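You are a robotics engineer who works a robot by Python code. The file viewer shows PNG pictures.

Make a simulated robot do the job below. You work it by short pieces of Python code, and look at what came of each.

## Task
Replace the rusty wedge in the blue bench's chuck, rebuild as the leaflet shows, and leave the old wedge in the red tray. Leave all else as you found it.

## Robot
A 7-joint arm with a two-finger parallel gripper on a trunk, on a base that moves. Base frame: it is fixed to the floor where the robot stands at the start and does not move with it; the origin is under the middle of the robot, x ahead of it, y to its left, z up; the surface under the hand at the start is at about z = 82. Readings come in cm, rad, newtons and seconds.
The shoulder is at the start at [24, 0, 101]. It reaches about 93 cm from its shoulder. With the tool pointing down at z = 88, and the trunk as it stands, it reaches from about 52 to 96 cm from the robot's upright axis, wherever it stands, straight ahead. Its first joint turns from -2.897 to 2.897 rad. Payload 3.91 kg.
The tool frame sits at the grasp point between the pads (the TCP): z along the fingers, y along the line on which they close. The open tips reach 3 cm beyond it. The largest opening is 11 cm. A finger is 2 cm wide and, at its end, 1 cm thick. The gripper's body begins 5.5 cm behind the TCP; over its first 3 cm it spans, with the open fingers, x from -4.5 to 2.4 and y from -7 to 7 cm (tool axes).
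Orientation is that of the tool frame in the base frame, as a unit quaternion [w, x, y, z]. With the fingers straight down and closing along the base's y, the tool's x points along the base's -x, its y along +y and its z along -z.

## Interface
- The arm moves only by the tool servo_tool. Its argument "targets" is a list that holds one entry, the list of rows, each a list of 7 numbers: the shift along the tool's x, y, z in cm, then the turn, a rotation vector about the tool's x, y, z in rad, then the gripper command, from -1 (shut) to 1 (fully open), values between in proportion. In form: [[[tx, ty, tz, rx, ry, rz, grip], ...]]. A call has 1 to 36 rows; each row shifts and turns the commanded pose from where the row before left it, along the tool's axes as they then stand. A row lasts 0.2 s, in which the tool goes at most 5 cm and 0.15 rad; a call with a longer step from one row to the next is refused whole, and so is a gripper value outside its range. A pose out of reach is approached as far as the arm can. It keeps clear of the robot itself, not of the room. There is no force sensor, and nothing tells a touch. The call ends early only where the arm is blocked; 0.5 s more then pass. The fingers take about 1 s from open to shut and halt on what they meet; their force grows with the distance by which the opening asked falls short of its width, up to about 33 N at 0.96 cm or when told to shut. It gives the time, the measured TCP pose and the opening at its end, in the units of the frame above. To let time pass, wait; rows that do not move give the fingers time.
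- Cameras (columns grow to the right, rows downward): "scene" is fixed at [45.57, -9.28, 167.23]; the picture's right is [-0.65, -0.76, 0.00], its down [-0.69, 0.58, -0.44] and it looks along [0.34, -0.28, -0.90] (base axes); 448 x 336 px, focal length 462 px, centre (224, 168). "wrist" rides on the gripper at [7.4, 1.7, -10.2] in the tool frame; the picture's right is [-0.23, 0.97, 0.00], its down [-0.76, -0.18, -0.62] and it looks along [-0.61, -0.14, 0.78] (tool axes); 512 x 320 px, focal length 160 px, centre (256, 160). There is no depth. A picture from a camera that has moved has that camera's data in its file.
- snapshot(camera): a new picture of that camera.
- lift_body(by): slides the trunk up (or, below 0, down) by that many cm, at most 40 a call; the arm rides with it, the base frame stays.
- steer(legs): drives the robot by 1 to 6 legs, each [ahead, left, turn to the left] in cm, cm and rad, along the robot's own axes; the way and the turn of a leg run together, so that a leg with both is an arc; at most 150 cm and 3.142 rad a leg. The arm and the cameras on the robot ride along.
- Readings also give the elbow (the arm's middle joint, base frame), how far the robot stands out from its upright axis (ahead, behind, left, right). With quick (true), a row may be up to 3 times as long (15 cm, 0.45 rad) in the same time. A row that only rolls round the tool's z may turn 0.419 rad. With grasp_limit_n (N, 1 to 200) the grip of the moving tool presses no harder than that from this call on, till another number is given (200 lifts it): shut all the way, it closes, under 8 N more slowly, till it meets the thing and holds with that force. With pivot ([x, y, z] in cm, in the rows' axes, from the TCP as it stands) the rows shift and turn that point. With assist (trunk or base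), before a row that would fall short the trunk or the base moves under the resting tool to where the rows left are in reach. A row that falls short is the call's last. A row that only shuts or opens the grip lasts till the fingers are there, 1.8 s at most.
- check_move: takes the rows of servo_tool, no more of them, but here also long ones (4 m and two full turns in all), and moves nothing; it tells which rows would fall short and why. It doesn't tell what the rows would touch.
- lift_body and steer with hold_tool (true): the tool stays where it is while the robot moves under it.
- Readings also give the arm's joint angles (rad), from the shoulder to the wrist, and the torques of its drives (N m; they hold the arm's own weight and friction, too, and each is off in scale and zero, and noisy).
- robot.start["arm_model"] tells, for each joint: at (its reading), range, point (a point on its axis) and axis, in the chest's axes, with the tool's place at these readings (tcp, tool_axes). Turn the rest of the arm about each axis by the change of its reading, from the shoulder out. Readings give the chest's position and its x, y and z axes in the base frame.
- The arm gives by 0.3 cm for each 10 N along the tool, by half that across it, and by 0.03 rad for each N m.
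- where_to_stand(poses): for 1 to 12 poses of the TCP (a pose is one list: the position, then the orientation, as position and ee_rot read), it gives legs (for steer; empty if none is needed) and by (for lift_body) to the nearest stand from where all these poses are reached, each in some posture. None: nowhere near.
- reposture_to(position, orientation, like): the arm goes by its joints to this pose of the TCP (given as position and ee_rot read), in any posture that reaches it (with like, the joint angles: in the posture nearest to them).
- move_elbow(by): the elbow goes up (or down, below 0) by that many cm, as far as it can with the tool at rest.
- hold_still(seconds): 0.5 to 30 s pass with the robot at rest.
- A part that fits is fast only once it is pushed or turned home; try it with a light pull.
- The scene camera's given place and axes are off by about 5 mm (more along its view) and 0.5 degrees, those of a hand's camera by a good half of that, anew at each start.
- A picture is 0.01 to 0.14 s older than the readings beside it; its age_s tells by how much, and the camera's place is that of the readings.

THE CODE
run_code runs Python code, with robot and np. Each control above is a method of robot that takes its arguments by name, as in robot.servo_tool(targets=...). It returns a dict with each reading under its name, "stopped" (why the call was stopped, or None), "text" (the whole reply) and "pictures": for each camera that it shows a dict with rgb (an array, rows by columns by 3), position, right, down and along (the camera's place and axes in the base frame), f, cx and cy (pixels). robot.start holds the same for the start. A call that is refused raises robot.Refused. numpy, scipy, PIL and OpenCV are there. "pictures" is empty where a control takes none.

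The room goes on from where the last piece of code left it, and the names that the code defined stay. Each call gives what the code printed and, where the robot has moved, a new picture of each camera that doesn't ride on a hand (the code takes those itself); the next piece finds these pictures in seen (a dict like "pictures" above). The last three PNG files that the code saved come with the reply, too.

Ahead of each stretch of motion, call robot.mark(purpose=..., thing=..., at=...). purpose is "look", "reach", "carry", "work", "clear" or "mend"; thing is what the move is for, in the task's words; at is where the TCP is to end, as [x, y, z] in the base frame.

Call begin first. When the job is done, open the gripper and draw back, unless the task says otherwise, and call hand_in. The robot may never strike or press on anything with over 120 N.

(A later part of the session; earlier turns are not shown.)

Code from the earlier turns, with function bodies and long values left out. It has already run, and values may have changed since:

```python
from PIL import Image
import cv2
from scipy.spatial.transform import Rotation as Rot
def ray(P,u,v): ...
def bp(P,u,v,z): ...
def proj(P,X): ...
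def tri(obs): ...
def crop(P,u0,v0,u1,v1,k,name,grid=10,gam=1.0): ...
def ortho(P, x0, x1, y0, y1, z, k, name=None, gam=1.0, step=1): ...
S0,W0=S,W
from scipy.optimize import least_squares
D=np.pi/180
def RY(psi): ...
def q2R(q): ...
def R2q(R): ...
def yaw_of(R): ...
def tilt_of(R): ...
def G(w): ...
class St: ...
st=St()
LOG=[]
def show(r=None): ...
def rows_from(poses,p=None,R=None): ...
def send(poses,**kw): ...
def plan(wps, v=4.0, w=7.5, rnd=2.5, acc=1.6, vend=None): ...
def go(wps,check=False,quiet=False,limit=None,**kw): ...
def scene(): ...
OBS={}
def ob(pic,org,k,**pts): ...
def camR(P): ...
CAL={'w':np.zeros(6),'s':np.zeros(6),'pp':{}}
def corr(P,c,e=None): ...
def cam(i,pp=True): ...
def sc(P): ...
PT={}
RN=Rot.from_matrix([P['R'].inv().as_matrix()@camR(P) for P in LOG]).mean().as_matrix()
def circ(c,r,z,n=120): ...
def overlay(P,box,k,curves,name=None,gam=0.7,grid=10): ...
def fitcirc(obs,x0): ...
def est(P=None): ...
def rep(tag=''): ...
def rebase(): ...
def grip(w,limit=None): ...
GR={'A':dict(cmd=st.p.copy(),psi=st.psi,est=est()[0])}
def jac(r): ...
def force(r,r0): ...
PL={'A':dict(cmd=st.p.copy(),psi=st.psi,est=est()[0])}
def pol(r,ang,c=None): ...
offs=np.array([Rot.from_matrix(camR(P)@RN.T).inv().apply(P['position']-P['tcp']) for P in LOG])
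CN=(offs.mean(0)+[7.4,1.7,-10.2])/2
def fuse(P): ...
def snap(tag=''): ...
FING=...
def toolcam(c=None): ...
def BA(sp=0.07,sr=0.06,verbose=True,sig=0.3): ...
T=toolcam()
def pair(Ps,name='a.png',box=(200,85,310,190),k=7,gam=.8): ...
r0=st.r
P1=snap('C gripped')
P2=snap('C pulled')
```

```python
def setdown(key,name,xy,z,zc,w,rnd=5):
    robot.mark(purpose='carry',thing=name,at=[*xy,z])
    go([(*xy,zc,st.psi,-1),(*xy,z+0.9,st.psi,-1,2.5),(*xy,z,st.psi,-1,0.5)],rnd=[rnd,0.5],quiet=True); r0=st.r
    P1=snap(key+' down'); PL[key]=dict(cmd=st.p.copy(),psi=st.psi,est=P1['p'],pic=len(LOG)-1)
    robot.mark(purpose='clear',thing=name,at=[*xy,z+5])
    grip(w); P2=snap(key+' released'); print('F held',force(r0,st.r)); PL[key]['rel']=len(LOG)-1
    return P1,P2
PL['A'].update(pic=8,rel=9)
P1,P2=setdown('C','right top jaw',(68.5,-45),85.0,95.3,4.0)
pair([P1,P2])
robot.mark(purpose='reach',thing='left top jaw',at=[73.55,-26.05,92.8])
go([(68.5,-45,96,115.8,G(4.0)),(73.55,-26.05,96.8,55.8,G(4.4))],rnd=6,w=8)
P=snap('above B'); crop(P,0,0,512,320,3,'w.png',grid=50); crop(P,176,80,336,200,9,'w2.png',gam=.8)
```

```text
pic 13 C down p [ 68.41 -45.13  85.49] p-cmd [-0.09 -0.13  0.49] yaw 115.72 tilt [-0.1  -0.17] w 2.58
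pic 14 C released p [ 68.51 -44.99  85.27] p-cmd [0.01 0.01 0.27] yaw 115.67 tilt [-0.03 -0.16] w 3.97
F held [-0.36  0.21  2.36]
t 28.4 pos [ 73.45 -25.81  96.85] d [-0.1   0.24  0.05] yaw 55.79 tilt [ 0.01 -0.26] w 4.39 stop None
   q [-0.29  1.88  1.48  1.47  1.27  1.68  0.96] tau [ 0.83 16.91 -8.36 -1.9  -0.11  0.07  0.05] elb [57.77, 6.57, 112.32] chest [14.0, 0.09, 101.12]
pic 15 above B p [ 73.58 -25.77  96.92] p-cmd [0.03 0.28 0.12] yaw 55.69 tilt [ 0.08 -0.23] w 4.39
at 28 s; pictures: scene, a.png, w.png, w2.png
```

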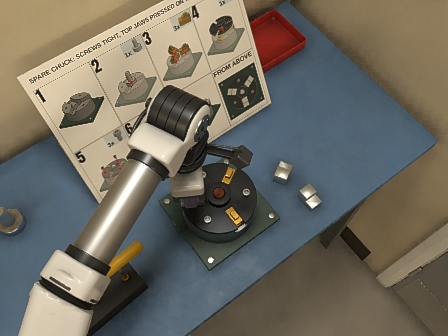

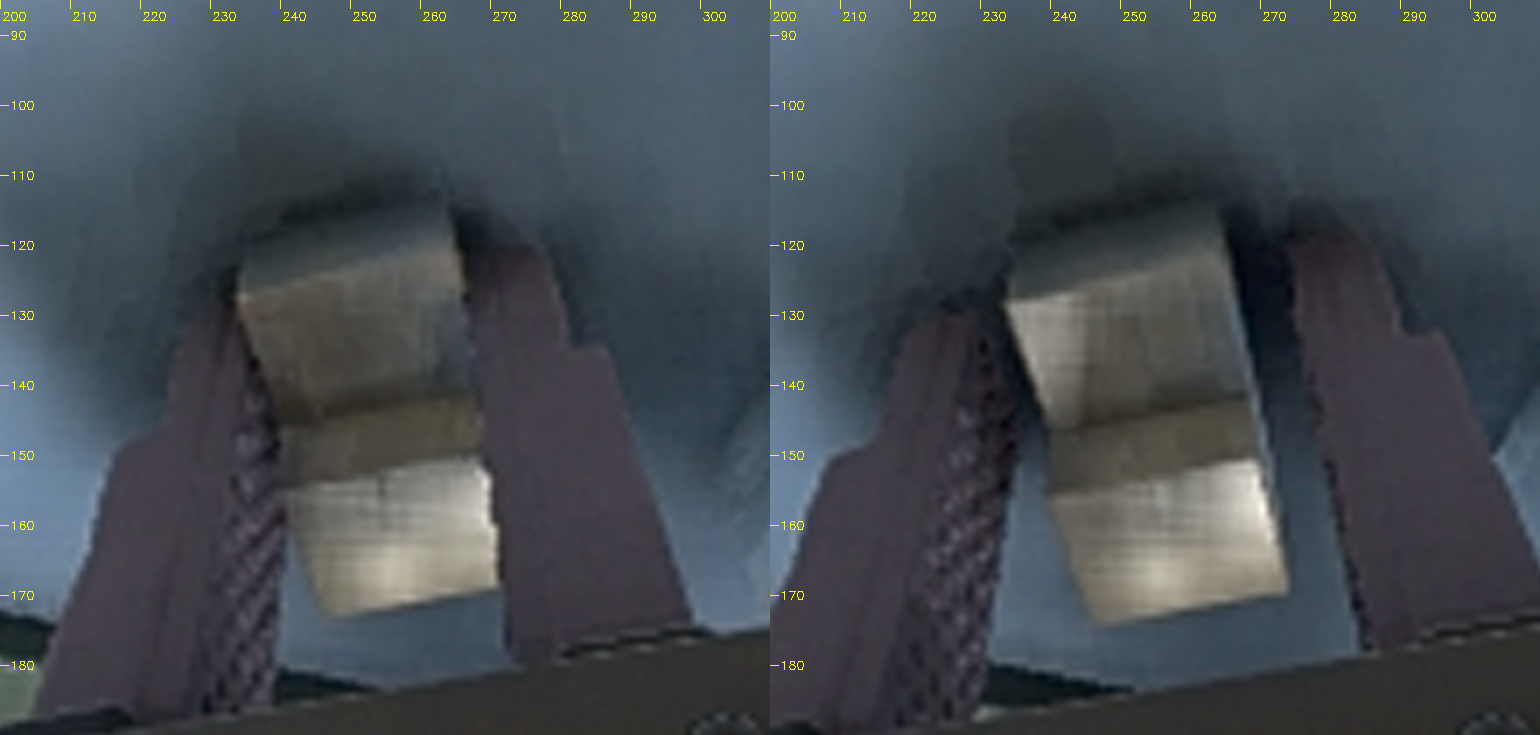

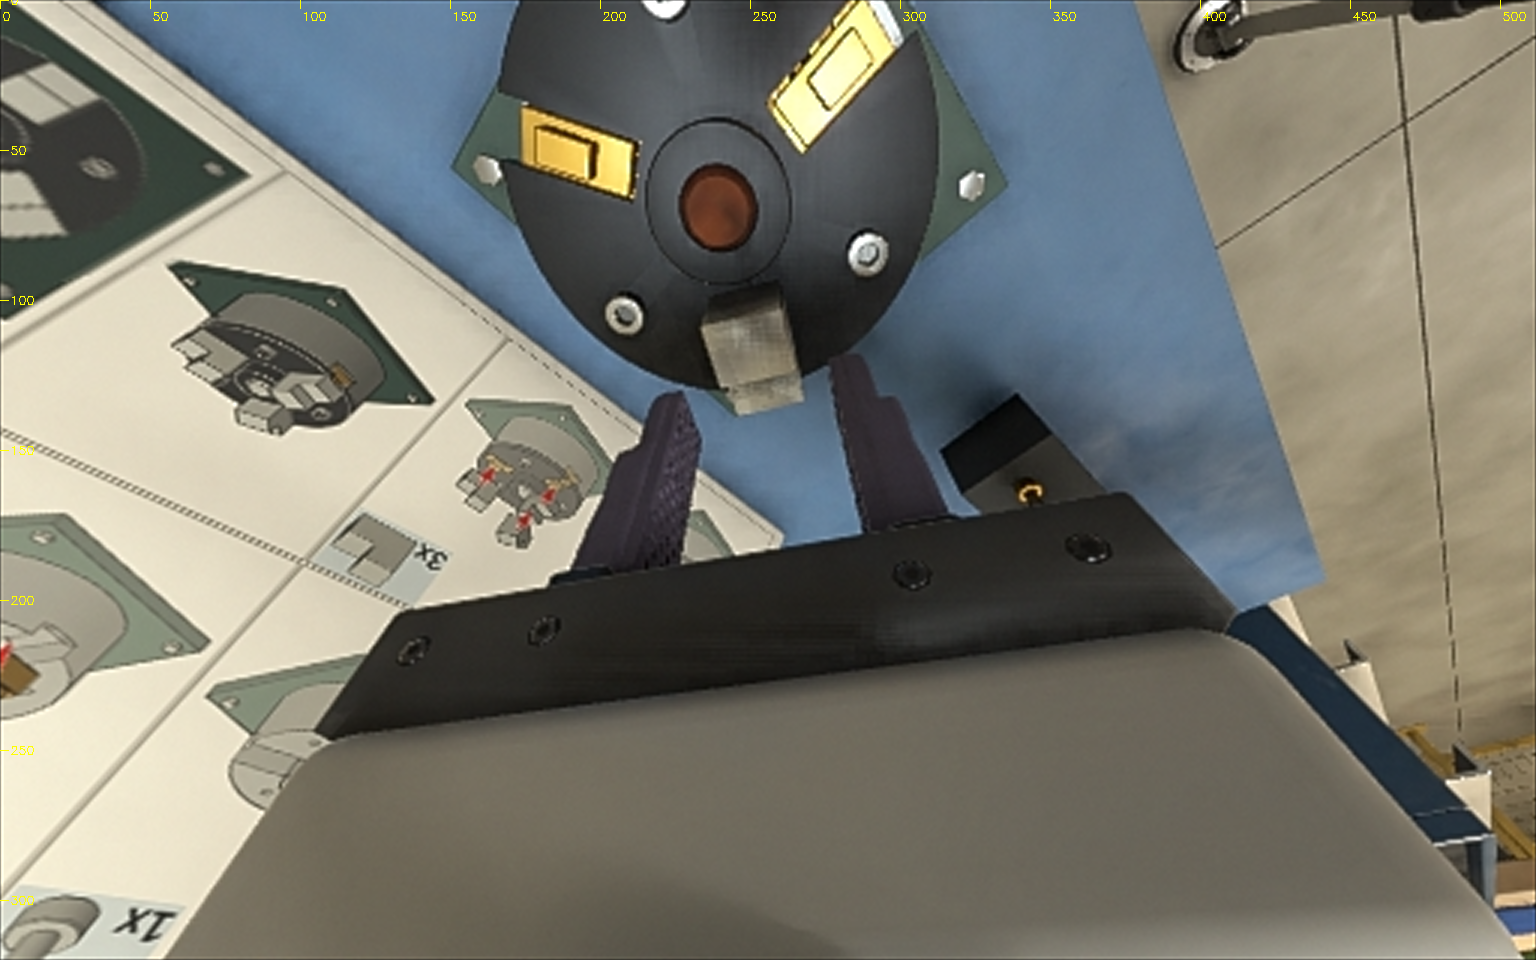

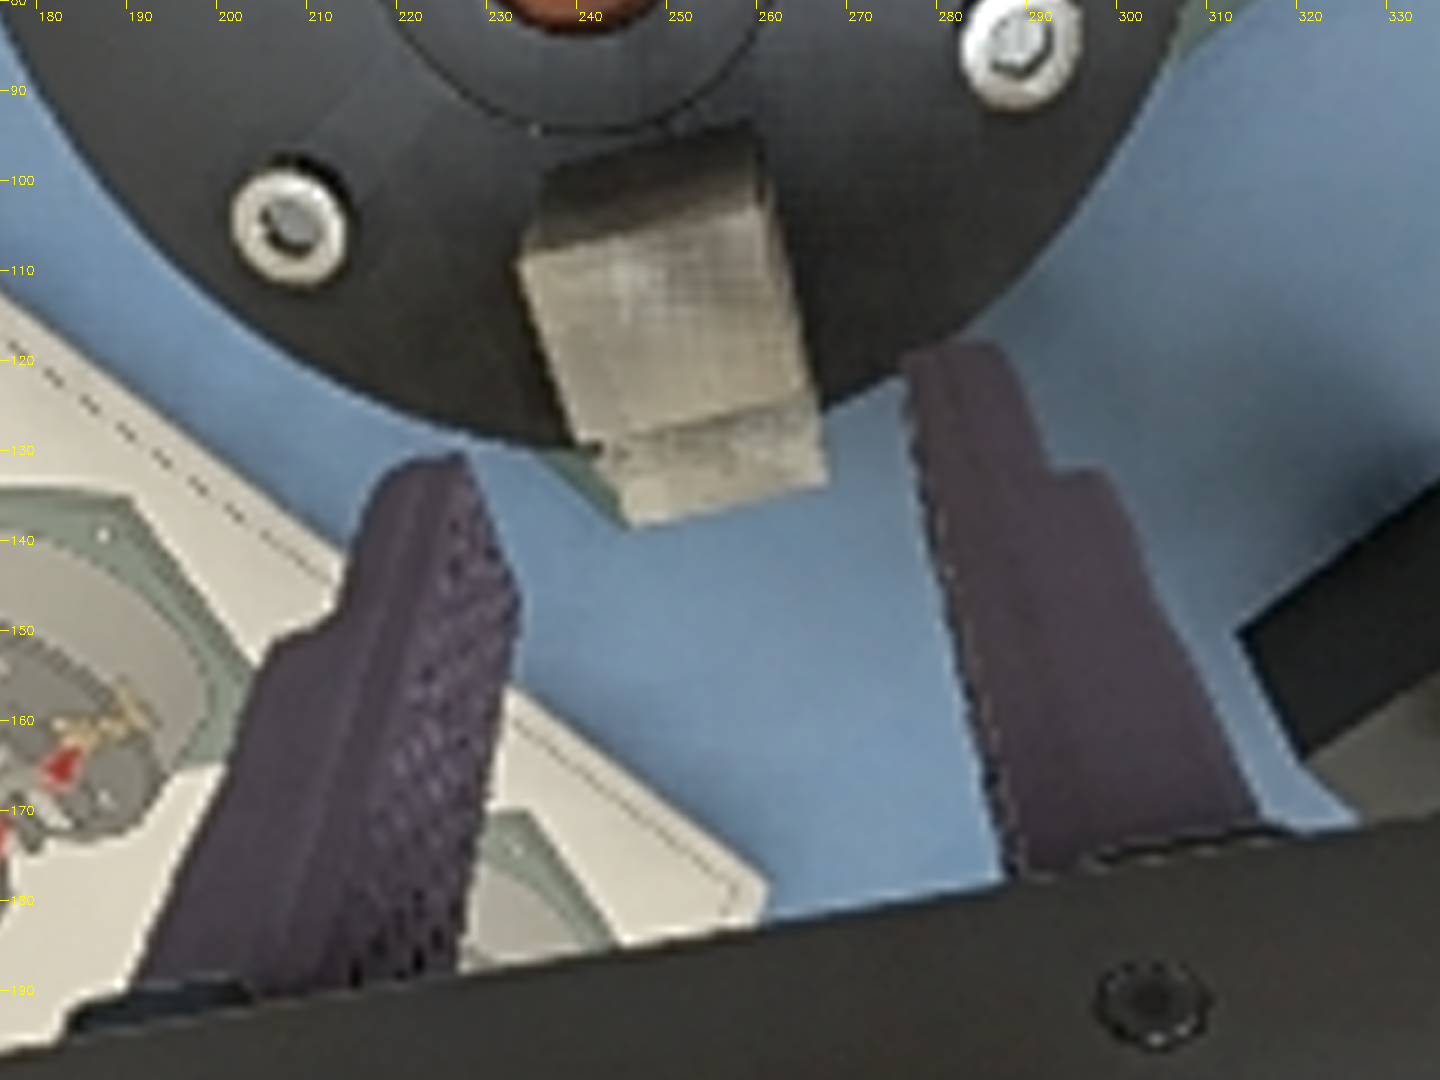

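```python
ob(15,(176,80),9,sF=(291,226),sL=(1020,46),B1=(517,262),B2=(765,203),B5=(632,530),B6=(830,482),B3=(575,447))
ob(15,(0,0),3,wt=(718,208),bFR=(487,170),bNL=(972,185),pNL=(1008,184),kNRb=(1018,393),kb=(1030,491))
ob(10,(0,0),3,bFR=(671,197))
ob(11,(200,85),7,sR=(717,443)); ob(12,(200,85),7,sR=(1456-770,342))
BA(verbose=['sF','sR','sL','wt','B1','B2','B5','B6','bNL','bNR','bFR','bFL','kb','h1','h2','h3']); print(CAL['pp'])
T=toolcam()
for n,z in [('B1',4.4),('B2',4.4),('B3',4.4),('B5',5.7),('B6',5.7)]: print(n,bp(T,*OBS[n][15],z))
a=ortho(cam(15),62,80,-39,-21,89.5,55,'a.png')
def scr(Pc,X,z=90.05,h=1.0,k=200): return ortho(Pc,X[0]-h,X[0]+h,X[1]-h,X[1]+h,z,k,step=0.5)
Image.fromarray(np.vstack([np.hstack([scr(cam(15),PT['sL'])[:399,:399],scr(cam(15),PT['sF'])[:399,:399],scr(cam(15),PT['sR'])[:399,:399]]),np.hstack([scr(cam(4),PT['sL'])[:399,:399],scr(cam(12),PT['sR'])[:399,:399],scr(cam(11),PT['sR'])[:399,:399]])])).save('b.png')
```

```text
w [ 0.1   0.1  -0.02 -0.12  0.31  0.23] [0.04 0.06 0.11 0.13 0.12 0.12] fing [0.97 0.09 3.  ]
s [-0.15  0.03  0.4   0.23  0.46  0.28] [0.29 0.29 0.25 0.2  0.2  0.14]
sF [ 75.84 -30.39  90.13] [0.08 0.04 0.15] 4
sR [ 67.99 -34.24  90.17] [0.04 0.04 0.11] 5
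sL [ 68.64 -25.51  90.12] [0.04 0.03 0.11] 8
wt [ 70.8  -30.07  91.14] [0.04 0.04 0.11] 5
bFL [ 78.61 -23.38  83.29] [0.14 0.08 0.24] 2
bNL [ 64.14 -22.37  83.37] [0.05 0.04 0.13] 6
bNR [ 63.16 -36.72  83.48] [0.05 0.04 0.12] 7
B1 [ 73.42 -28.5   92.55] [0.05 0.04 0.12] 4
B2 [ 71.27 -27.04  92.58] [0.05 0.04 0.12] 4
B5 [ 75.67 -25.12  91.35] [0.07 0.05 0.15] 3
B6 [ 73.53 -23.68  91.24] [0.06 0.05 0.14] 3
h1 [70.54 -2.64 86.3 ] [0.08 0.08 0.14] 4
h2 [70.45  0.36 86.32] [0.09 0.09 0.15] 3
h3 [70.4   3.38 86.32] [0.1  0.11 0.16] 2
kb [70.57 -8.66 87.12] [0.07 0.08 0.14] 5
bFR [ 77.52 -37.72  83.59] [0.06 0.05 0.16] 2
rms 0.20837607811715558 []
{0: array([-0.01, -0.04,  0.06, -0.04, -0.01,  0.01]), 1: array([-0.04,  0.04,  0.1 , -0.02, -0.03, -0.01]), 2: array([ 0.05,  0.01,  0.02,  0.09,  0.  , -0.02]), 3: array([ 0.08,  0.01, -0.06, -0.02,  0.  , -0.01]), 4: array([-0.01,  0.01, -0.01,  0.  ,  0.  ,  0.  ]), 5: array([-0.04,  0.05, -0.02,  0.01,  0.01,  0.01]), 7: array([ 0.05, -0.02,  0.01, -0.  , -0.01, -0.01]), 10: array([-0.03,  0.07,  0.  , -0.01,  0.01,  0.04]), 11: array([-0.02, -0.05, -0.02, -0.01,  0.  ,  0.01]), 12: array([-0.01, -0.04, -0.02, -0.01,  0.  ,  0.  ]), 15: array([-0.01, -0.03, -0.04,  0.01, -0.01, -0.01])}
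B1 [ 2.27 -1.41  4.4 ]
B2 [2.28 1.23 4.4 ]
B3 [ 0.07 -1.44  4.4 ]
B5 [-1.88 -1.36  5.7 ]
B6 [-1.78  1.25  5.7 ]
at 28 s; pictures: a.png, b.png
```

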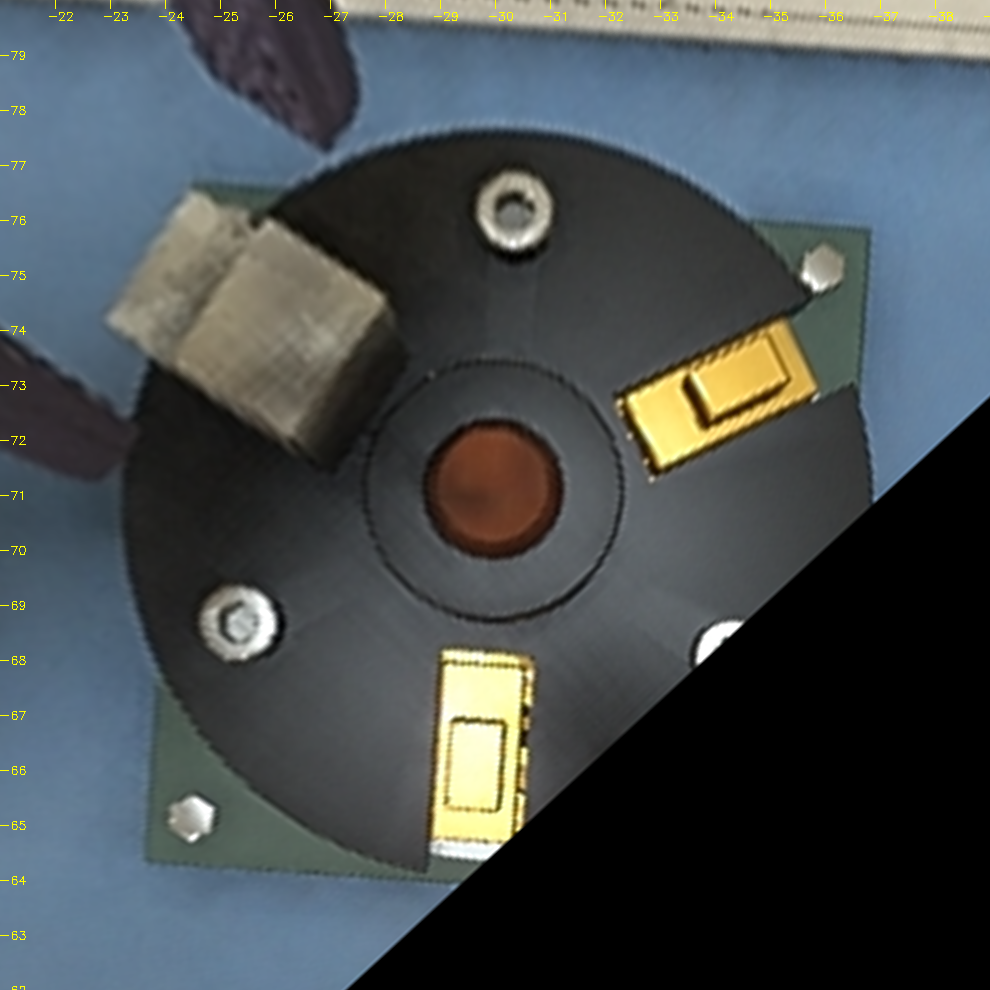

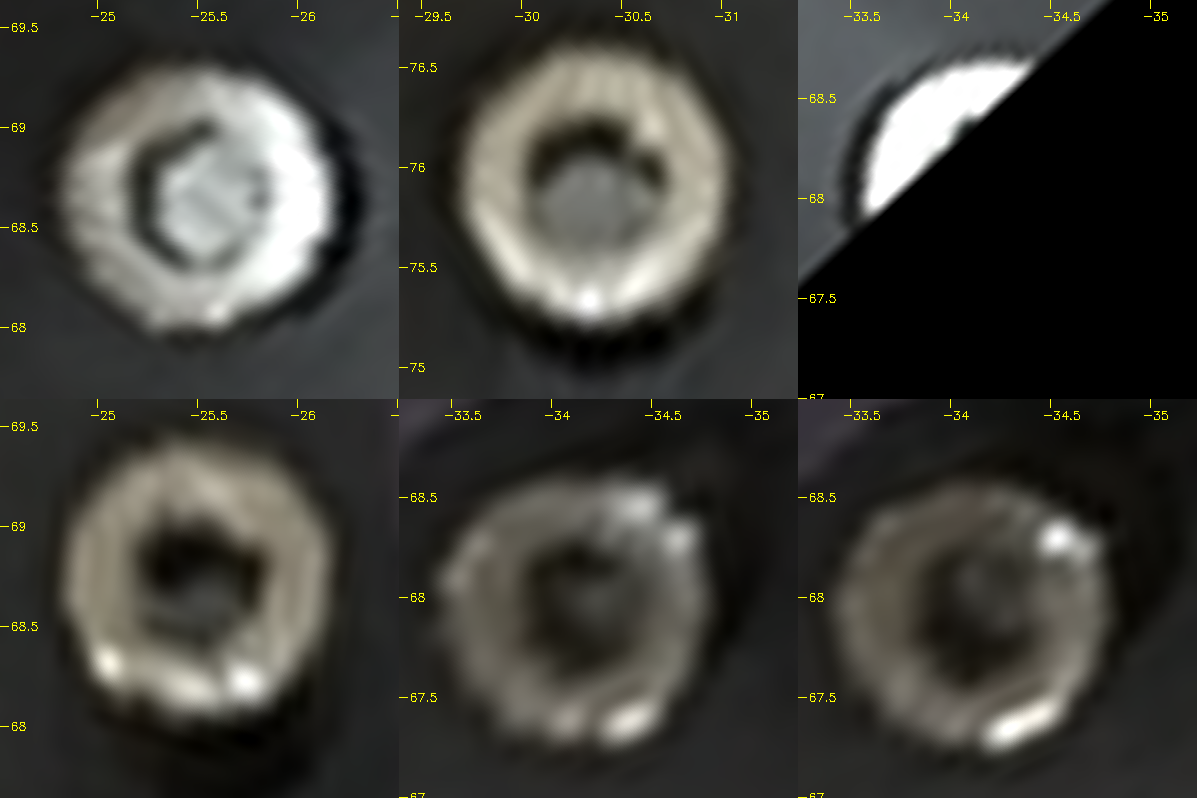

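```python
go([(73.5,-26.0,92.8,55.8,G(3.6))],v=2.0,acc=1.0,quiet=True); r0=st.r
grip(None); P1=snap('B gripped'); print('F',force(st.r,r0))
GR['B']=dict(cmd=st.p.copy(),psi=st.psi,est=P1['p'],pic=len(LOG)-1)
robot.mark(purpose='work',thing='left top jaw',at=[73.5,-26.0,95.3])
go([(73.5,-26.0,95.3,55.8,-1)],v=0.6,acc=0.5)
P2=snap('B pulled'); pair([P1,P2])
# leaflet plane
bl=bp(cam('S'),105,210,82); br=bp(cam('S'),272,103,82); e=(br-bl)/np.linalg.norm(br-bl); print(bl,br,np.linalg.norm(br-bl))
d=ray(cam('S'),17,77.5); o=cam('S')['position']; t=((bl-o)@e)/(d@e); tl=o+t*d; print(tl,np.linalg.norm(tl-bl), tl+br-bl)
```

```text
pic 16 B gripped p [ 73.47 -25.87  93.03] p-cmd [-0.03  0.13  0.23] yaw 55.82 tilt [ 0.05 -0.2 ] w 2.58
F [ 1.07 -1.53 -1.05]
t 32.2 pos [ 73.3  -26.13  95.47] d [-0.2  -0.13  0.17] yaw 55.79 tilt [-0.05 -0.15] w 2.49 stop None
   q [-0.29  1.86  1.5   1.49  1.28  1.66  0.94] tau [ 0.35 16.79 -8.95 -2.07 -0.06  0.02  0.03] elb [57.97, 6.71, 111.68] chest [14.0, 0.09, 101.12]
pic 17 B pulled p [ 73.35 -26.05  95.48] p-cmd [-0.15 -0.05  0.18] yaw 55.65 tilt [ 0.   -0.22] w 2.49
[ 85.54 -13.22  82.  ] [ 82.64 -55.41  82.  ] 42.29308144729544
[112.75 -15.1   95.27] 30.331402391186167 [109.85 -57.29  95.27]
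at 32 s; pictures: scene, a.png
```

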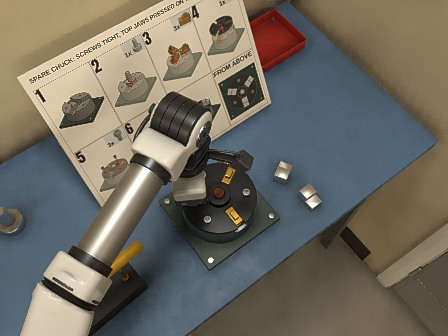

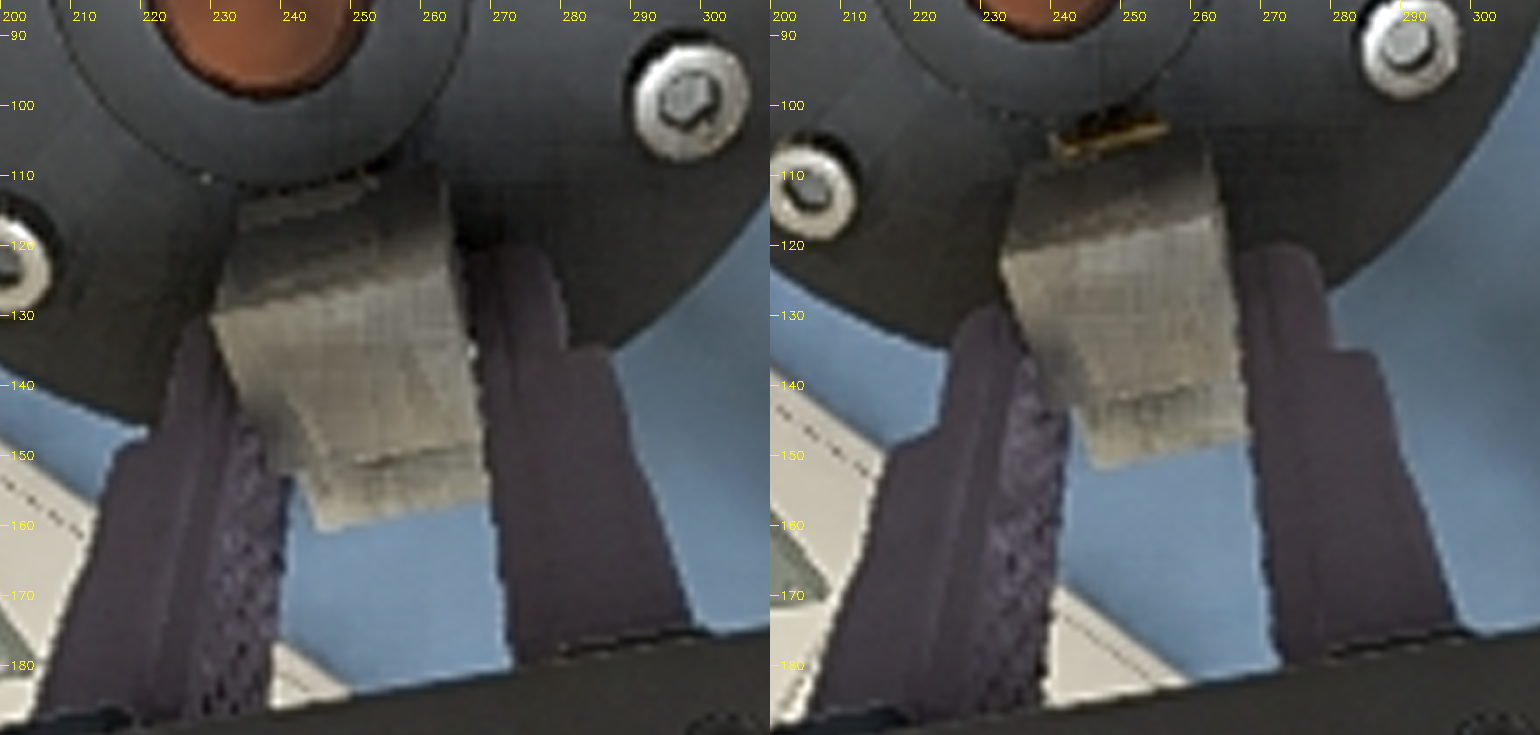

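```python
T=toolcam()
def tfit(obs,model,x0,T=None):
    T=T or toolcam()
    def f(x): return (proj(T,Rot.from_rotvec(x[3:]*D).apply(model)+x[:3])-obs).ravel()
    s=least_squares(f,x0); return s.x,np.round(s.fun,1)
Mj=np.array([[2.1,-1.3,0],[2.1,1.3,0],[-.1,-1.3,0],[-.1,1.3,0],[-2.0,-1.3,1.3],[-2.0,1.3,1.3]])
o16=np.array([(212,320),(455,270),(285,470),(485,445),(319,533),(490,494)])/7+(200,85)
o17=np.array([(1000,259),(1219,212),(1066,407),(1245,380),(1097,471),(1251,433)])/7+(200-110,85)
for o in (o16,o17):
    s=least_squares(lambda x:(proj(T,Mj[[0,1,4,5]]+x)-o[[0,1,4,5]]).ravel(),[0,0,0.5]); print(s.x,np.round(s.fun,1))
    print(tfit(o[[0,1,4,5]],Mj[[0,1,4,5]],np.r_[0,0,.5,0,0,0]))
print(force(st.r,r0))
crop(P2,195,85,305,175,12,'a.png',gam=.65)
crop(scene(),160,150,280,260,9,'b.png',gam=.7)
```

```text
[-0.12 -0.04  0.65] [ 0.2  0.1 -1.2  0.1 -0.1 -0.5  1.5  0.3]
(array([-0.08, -0.  ,  0.58,  2.62,  0.61,  0.87]), array([ 0.5,  0.2, -0.4, -0.1, -0.9, -0.2,  0.8,  0.1]))
[-0.16 -0.03  2.23] [ 0.1  0.2 -1.1  0.2 -0.4 -0.6  1.7  0.1]
(array([-0.18, -0.01,  2.28,  3.21, -0.36,  0.66]), array([ 0.6,  0.2, -0.5, -0.1, -1.1, -0.2,  1. ,  0.1]))
[ 0.35 -0.78 -1.92]
at 32 s; pictures: a.png, b.png
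```

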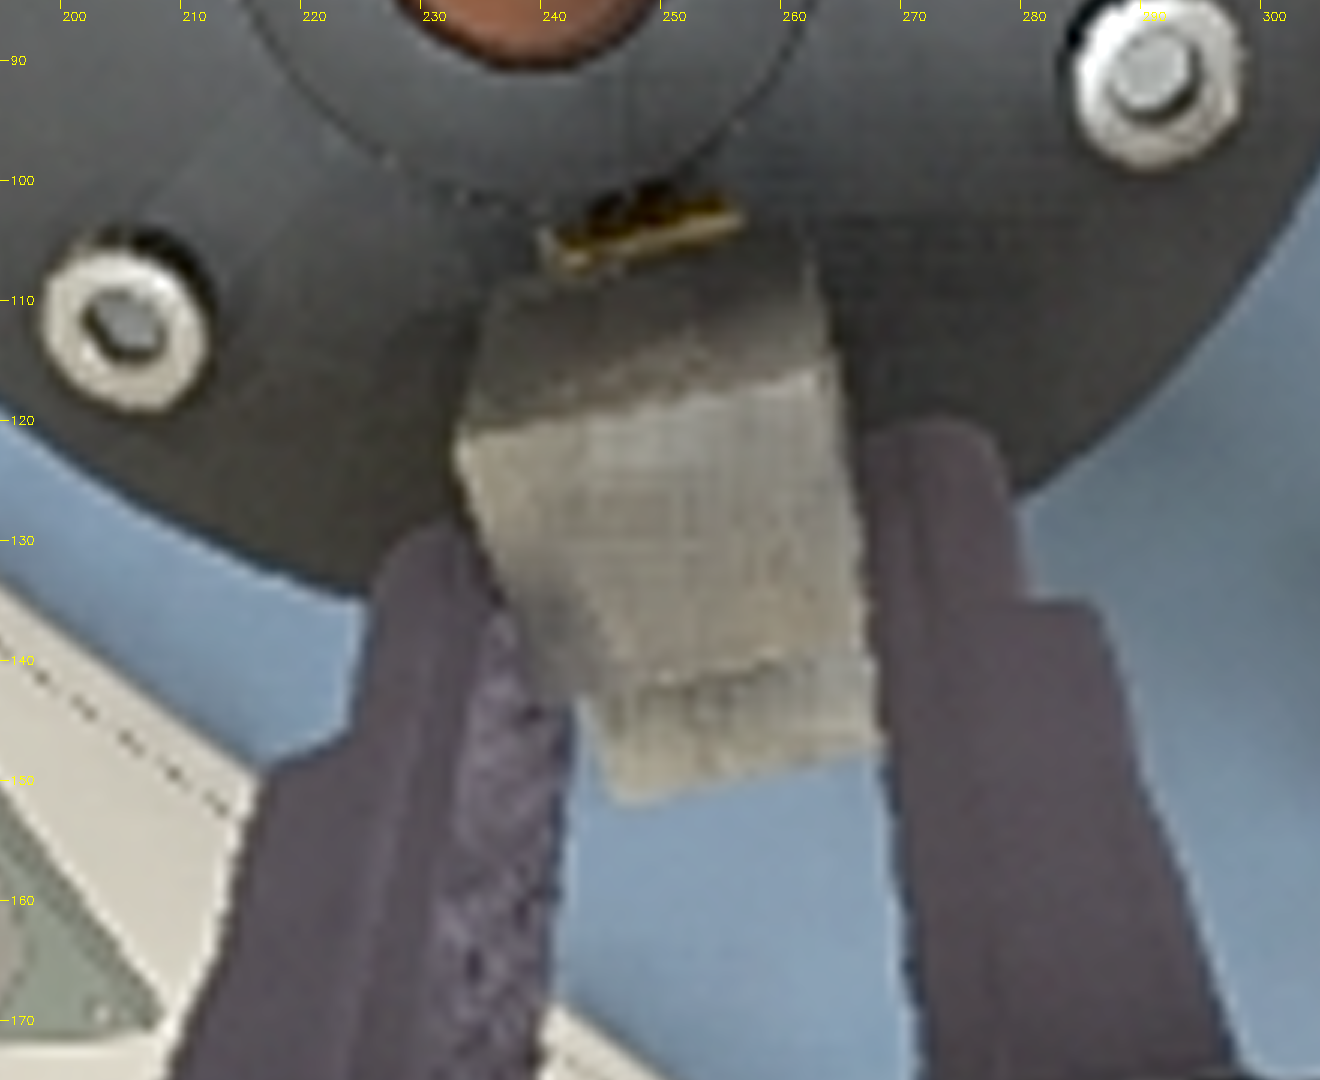

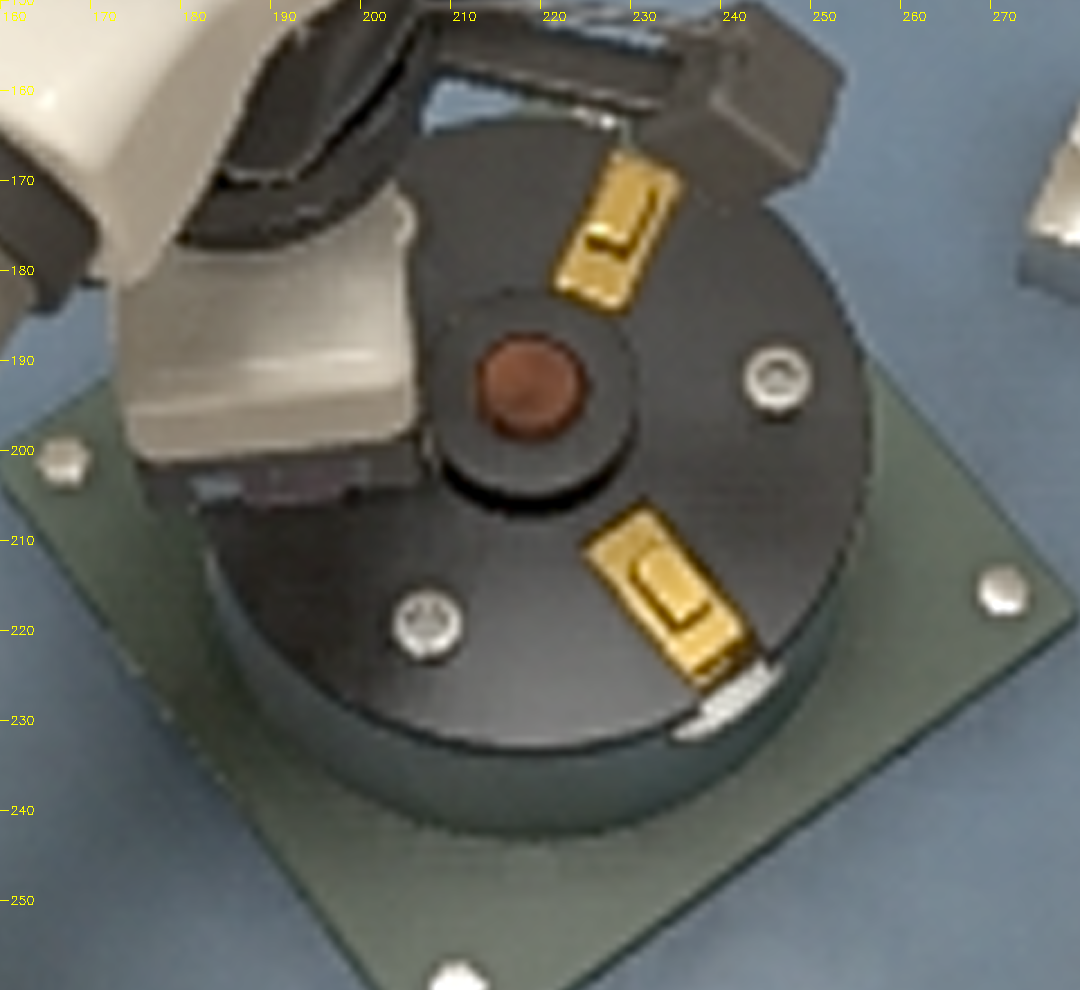

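```python
robot.mark(purpose='carry',thing='left top jaw',at=[76.5,-45,86.6])
go([(73.5,-26.0,98.0,55.8,-1)],v=0.8,acc=0.5)
P3=snap('B lifted'); pair([P2,P3])
```

```text
t 33.5 pos [ 73.44 -25.93  98.18] d [-0.06  0.07  0.18] yaw 55.79 tilt [-0.05 -0.15] w 2.49 stop None
   q [-0.28  1.9   1.47  1.45  1.25  1.7   0.96] tau [-0.13 16.55 -8.72 -1.68 -0.09  0.02  0.01] elb [57.71, 6.52, 112.84] chest [14.0, 0.09, 101.12]
pic 18 B lifted p [ 73.48 -25.91  98.16] p-cmd [-0.02  0.09  0.16] yaw 55.68 tilt [-0.03 -0.22] w 2.49
at 34 s; pictures: scene, a.png
```

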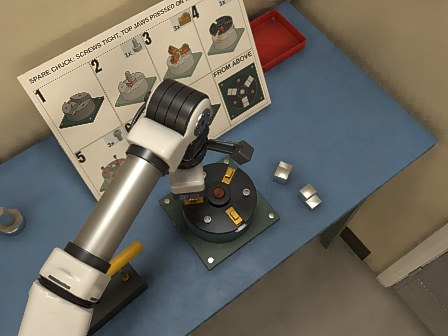

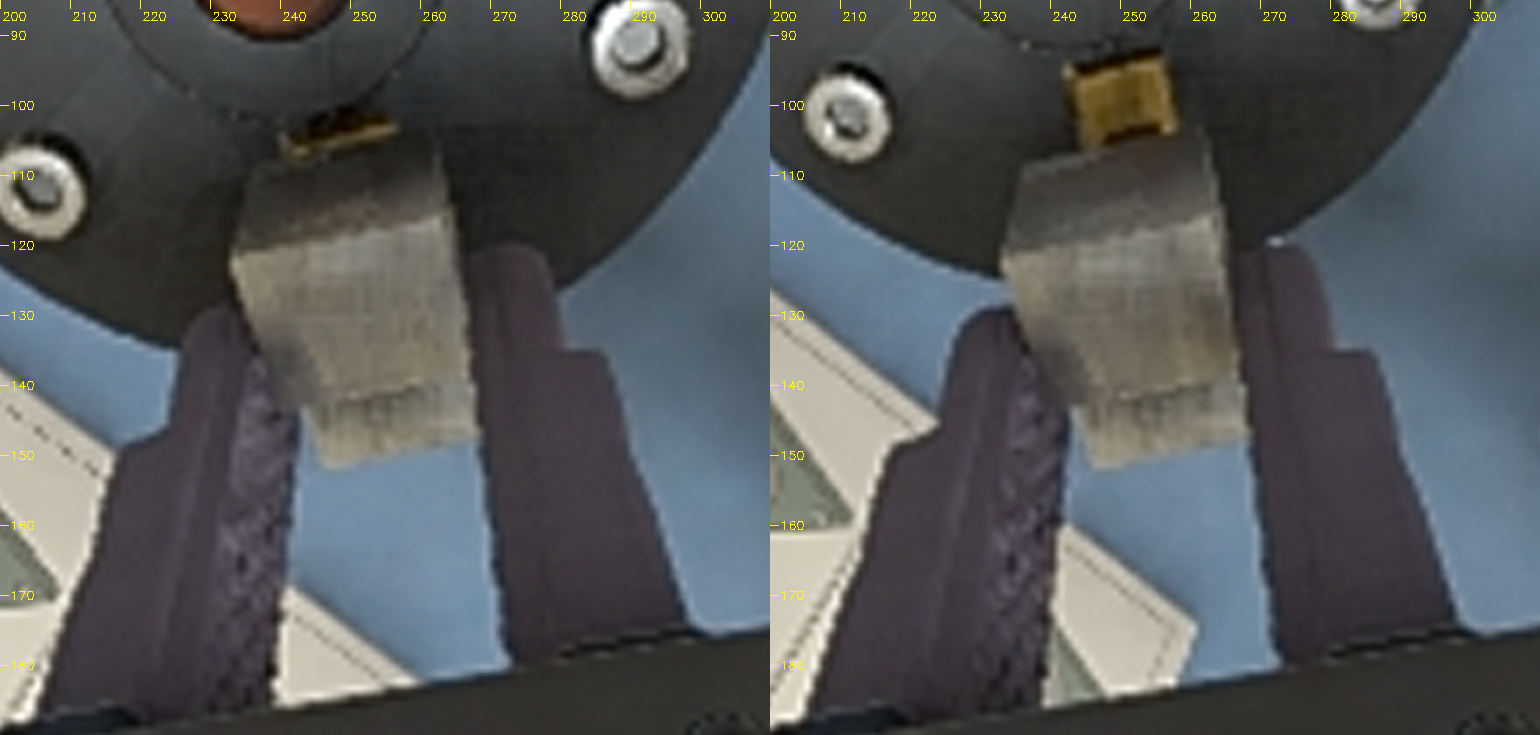

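```python
robot.mark(purpose='carry',thing='left top jaw',at=[76.5,-45,86.65])
go([(76.5,-45,97,55.8,-1,3.0),(76.5,-45,87.55,55.8,-1,2.0),(76.5,-45,86.65,55.8,-1,0.4)],rnd=[5,.5],acc=1.0); r0=st.r
P1=snap('B down'); PL['B']=dict(cmd=st.p.copy(),psi=st.psi,est=P1['p'],pic=len(LOG)-1)
pair([P3,P1])
print('feet',bp(cam(15),1205/3,35/3,0),bp(cam(10),1118/3,348/3,0),bp(cam(10),1042/3,457/3,0))
for u,v in [(1095,395),(1228,430),(1390,550),(1536,650),(1215,508),(1536,830)]: print(ray(cam(10),u/3,v/3))
print(cam(10)['position'])
# handle silhouette fit
def cylres(P,uv,c,d,r):
    rr=ray(P,*uv); n=np.cross(rr,d); n/=np.linalg.norm(n); return abs((c-P['position'])@n)-r
def mask_edge(P,box):
    im=cv2.resize(P['rgb'].astype(np.float32),None,fx=4,fy=4,interpolation=cv2.INTER_LINEAR); s=(im[...,0]-im[...,2])/(im.sum(2)+1)
    m=(s>0.16).astype(np.uint8); mm=np.zeros_like(m); mm[box[1]*4:box[3]*4,box[0]*4:box[2]*4]=1; m*=mm
    cs,_=cv2.findContours(m,cv2.RETR_EXTERNAL,cv2.CHAIN_APPROX_NONE); c=max(cs,key=len)[:,0,:]; return (c+.5)/4
E={'S':mask_edge(S0,(80,235,150,295)),1:mask_edge(LOG[1],(365,113,480,152)),2:mask_edge(LOG[2],(436,110,512,155))}
def hpts(x):
    c=x[:3]; d=np.array([np.cos(x[3]*D),np.sin(x[3]*D),x[6]]); return c,d/np.linalg.norm(d),x[4],x[5]
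def sdf_ray(P,uv,x,rc=0.35):
    c,d,r,hl=hpts(x); rr=np.array([ray(P,*a) for a in uv]); t0=rr@(c-P['position'])
    ts=t0[:,None]+np.linspace(-6,6,241)[None]; X=P['position']+ts[...,None]*rr[:,None]-c
    a=X@d; rad=np.linalg.norm(X-a[...,None]*d,axis=-1); q1=rad-r+rc; q2=np.abs(a)-hl+rc
    return (np.hypot(np.maximum(q1,0),np.maximum(q2,0))+np.minimum(np.maximum(q1,q2),0)-rc).min(1)
def fh(x): return np.concatenate([(sdf_ray(cam(i),E[i][::6][E[i][::6,0]<509],x)-x[7]*(1 if i=='S' else 0)) for i in E])
s=least_squares(fh,[70.65,-8.68,95.4,91.3,1,5,0,0],loss='soft_l1',f_scale=.05); print(np.round(s.x,3).tolist(),np.std(s.fun)); HK=s.x
```

```text
t 36.9 pos [ 76.67 -45.15  87.04] d [ 0.17 -0.15  0.39] yaw 55.79 tilt [-0.05 -0.15] w 2.49 stop None
   q [0.33 1.71 1.67 0.75 1.41 1.6  1.09] tau [ 0.22 20.91 -5.72 -0.84 -0.06 -0.1   0.06] elb [56.73, -14.69, 105.61] chest [14.0, 0.09, 101.12]
pic 19 B down p [ 76.72 -45.08  87.01] p-cmd [ 0.22 -0.08  0.36] yaw 55.70 tilt [-0.09 -0.13] w 2.49
feet [13.04 16.83 -0.  ] [-16.77 -15.5    0.  ] [-17.14  16.73   0.  ]
[-0.63  0.26 -0.73]
[-0.76  0.23 -0.61]
[-0.87  0.26 -0.42]
[-0.92  0.27 -0.29]
[-0.78  0.32 -0.54]
[-0.9   0.4  -0.16]
[ 74.32 -41.76 107.27]
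[70.45, -8.726, 95.756, 92.659, 0.876, 4.931, 0.034, 0.117] 0.0697401307572442
at 37 s; pictures: scene, a.png
```

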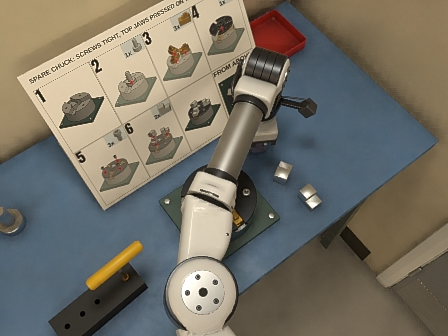

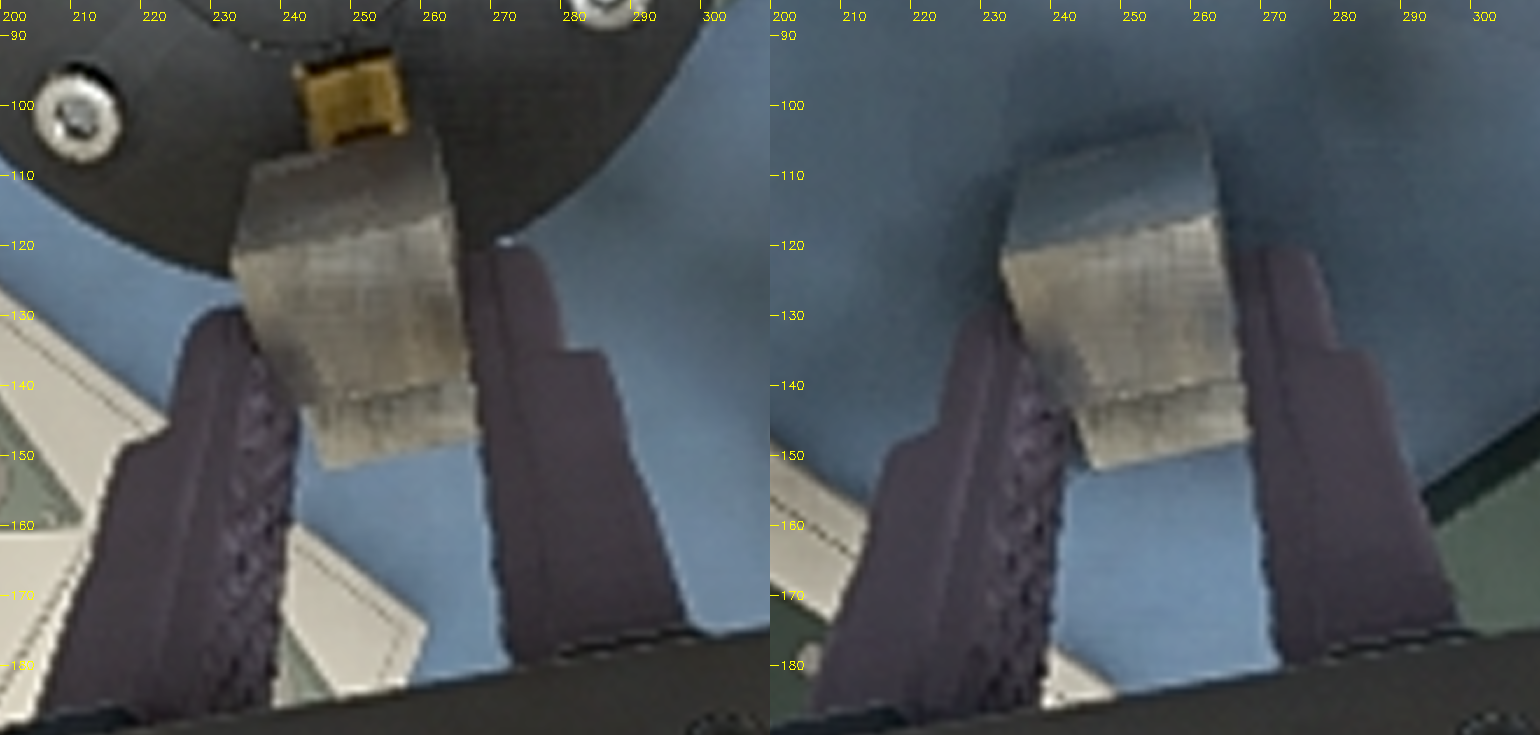

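```python
S2=scene(); crop(S2,40,230,160,336,9,'c.png',gam=.7)
robot.mark(purpose='clear',thing='left top jaw',at=[76.5,-45,92])
grip(4.0); P2=snap('B released'); print('F held',force(r0,st.r)); PL['B']['rel']=len(LOG)-1
robot.mark(purpose='reach',thing='hex key',at=[70.55,-8.7,93.6])
go([(76.5,-45,97,55.8,G(4.0)),(71.5,-20,101.5,82,G(5)),(70.5,-8.7,101,91.5,G(5))],rnd=[6,5],w=8)
P=snap('above key'); crop(P,0,0,512,320,3,'w.png',grid=50); crop(P,186,50,326,170,9,'w2.png',gam=.8)
```

```text
pic 20 B released p [ 76.8  -45.    86.86] p-cmd [ 0.3  -0.    0.21] yaw 55.76 tilt [-0.05 -0.16] w 3.99
F held [0.19 0.59 1.49]
t 41.2 pos [ 70.48  -8.68 101.34] d [-0.02  0.02  0.34] yaw 91.46 tilt [ 0.   -0.16] w 4.98 stop None
   q [-0.77  1.96  1.35  1.75  1.14  1.7   0.5 ] tau [ 0.05 14.43 -8.32 -2.5  -0.01 -0.11  0.01] elb [50.04, 20.51, 115.49] chest [14.0, 0.09, 101.08]
pic 21 above key p [ 70.48  -8.66 101.25] p-cmd [-0.02  0.04  0.25] yaw 91.33 tilt [ 0.   -0.09] w 4.98
at 41 s; pictures: scene, c.png, w.png, w2.png
```

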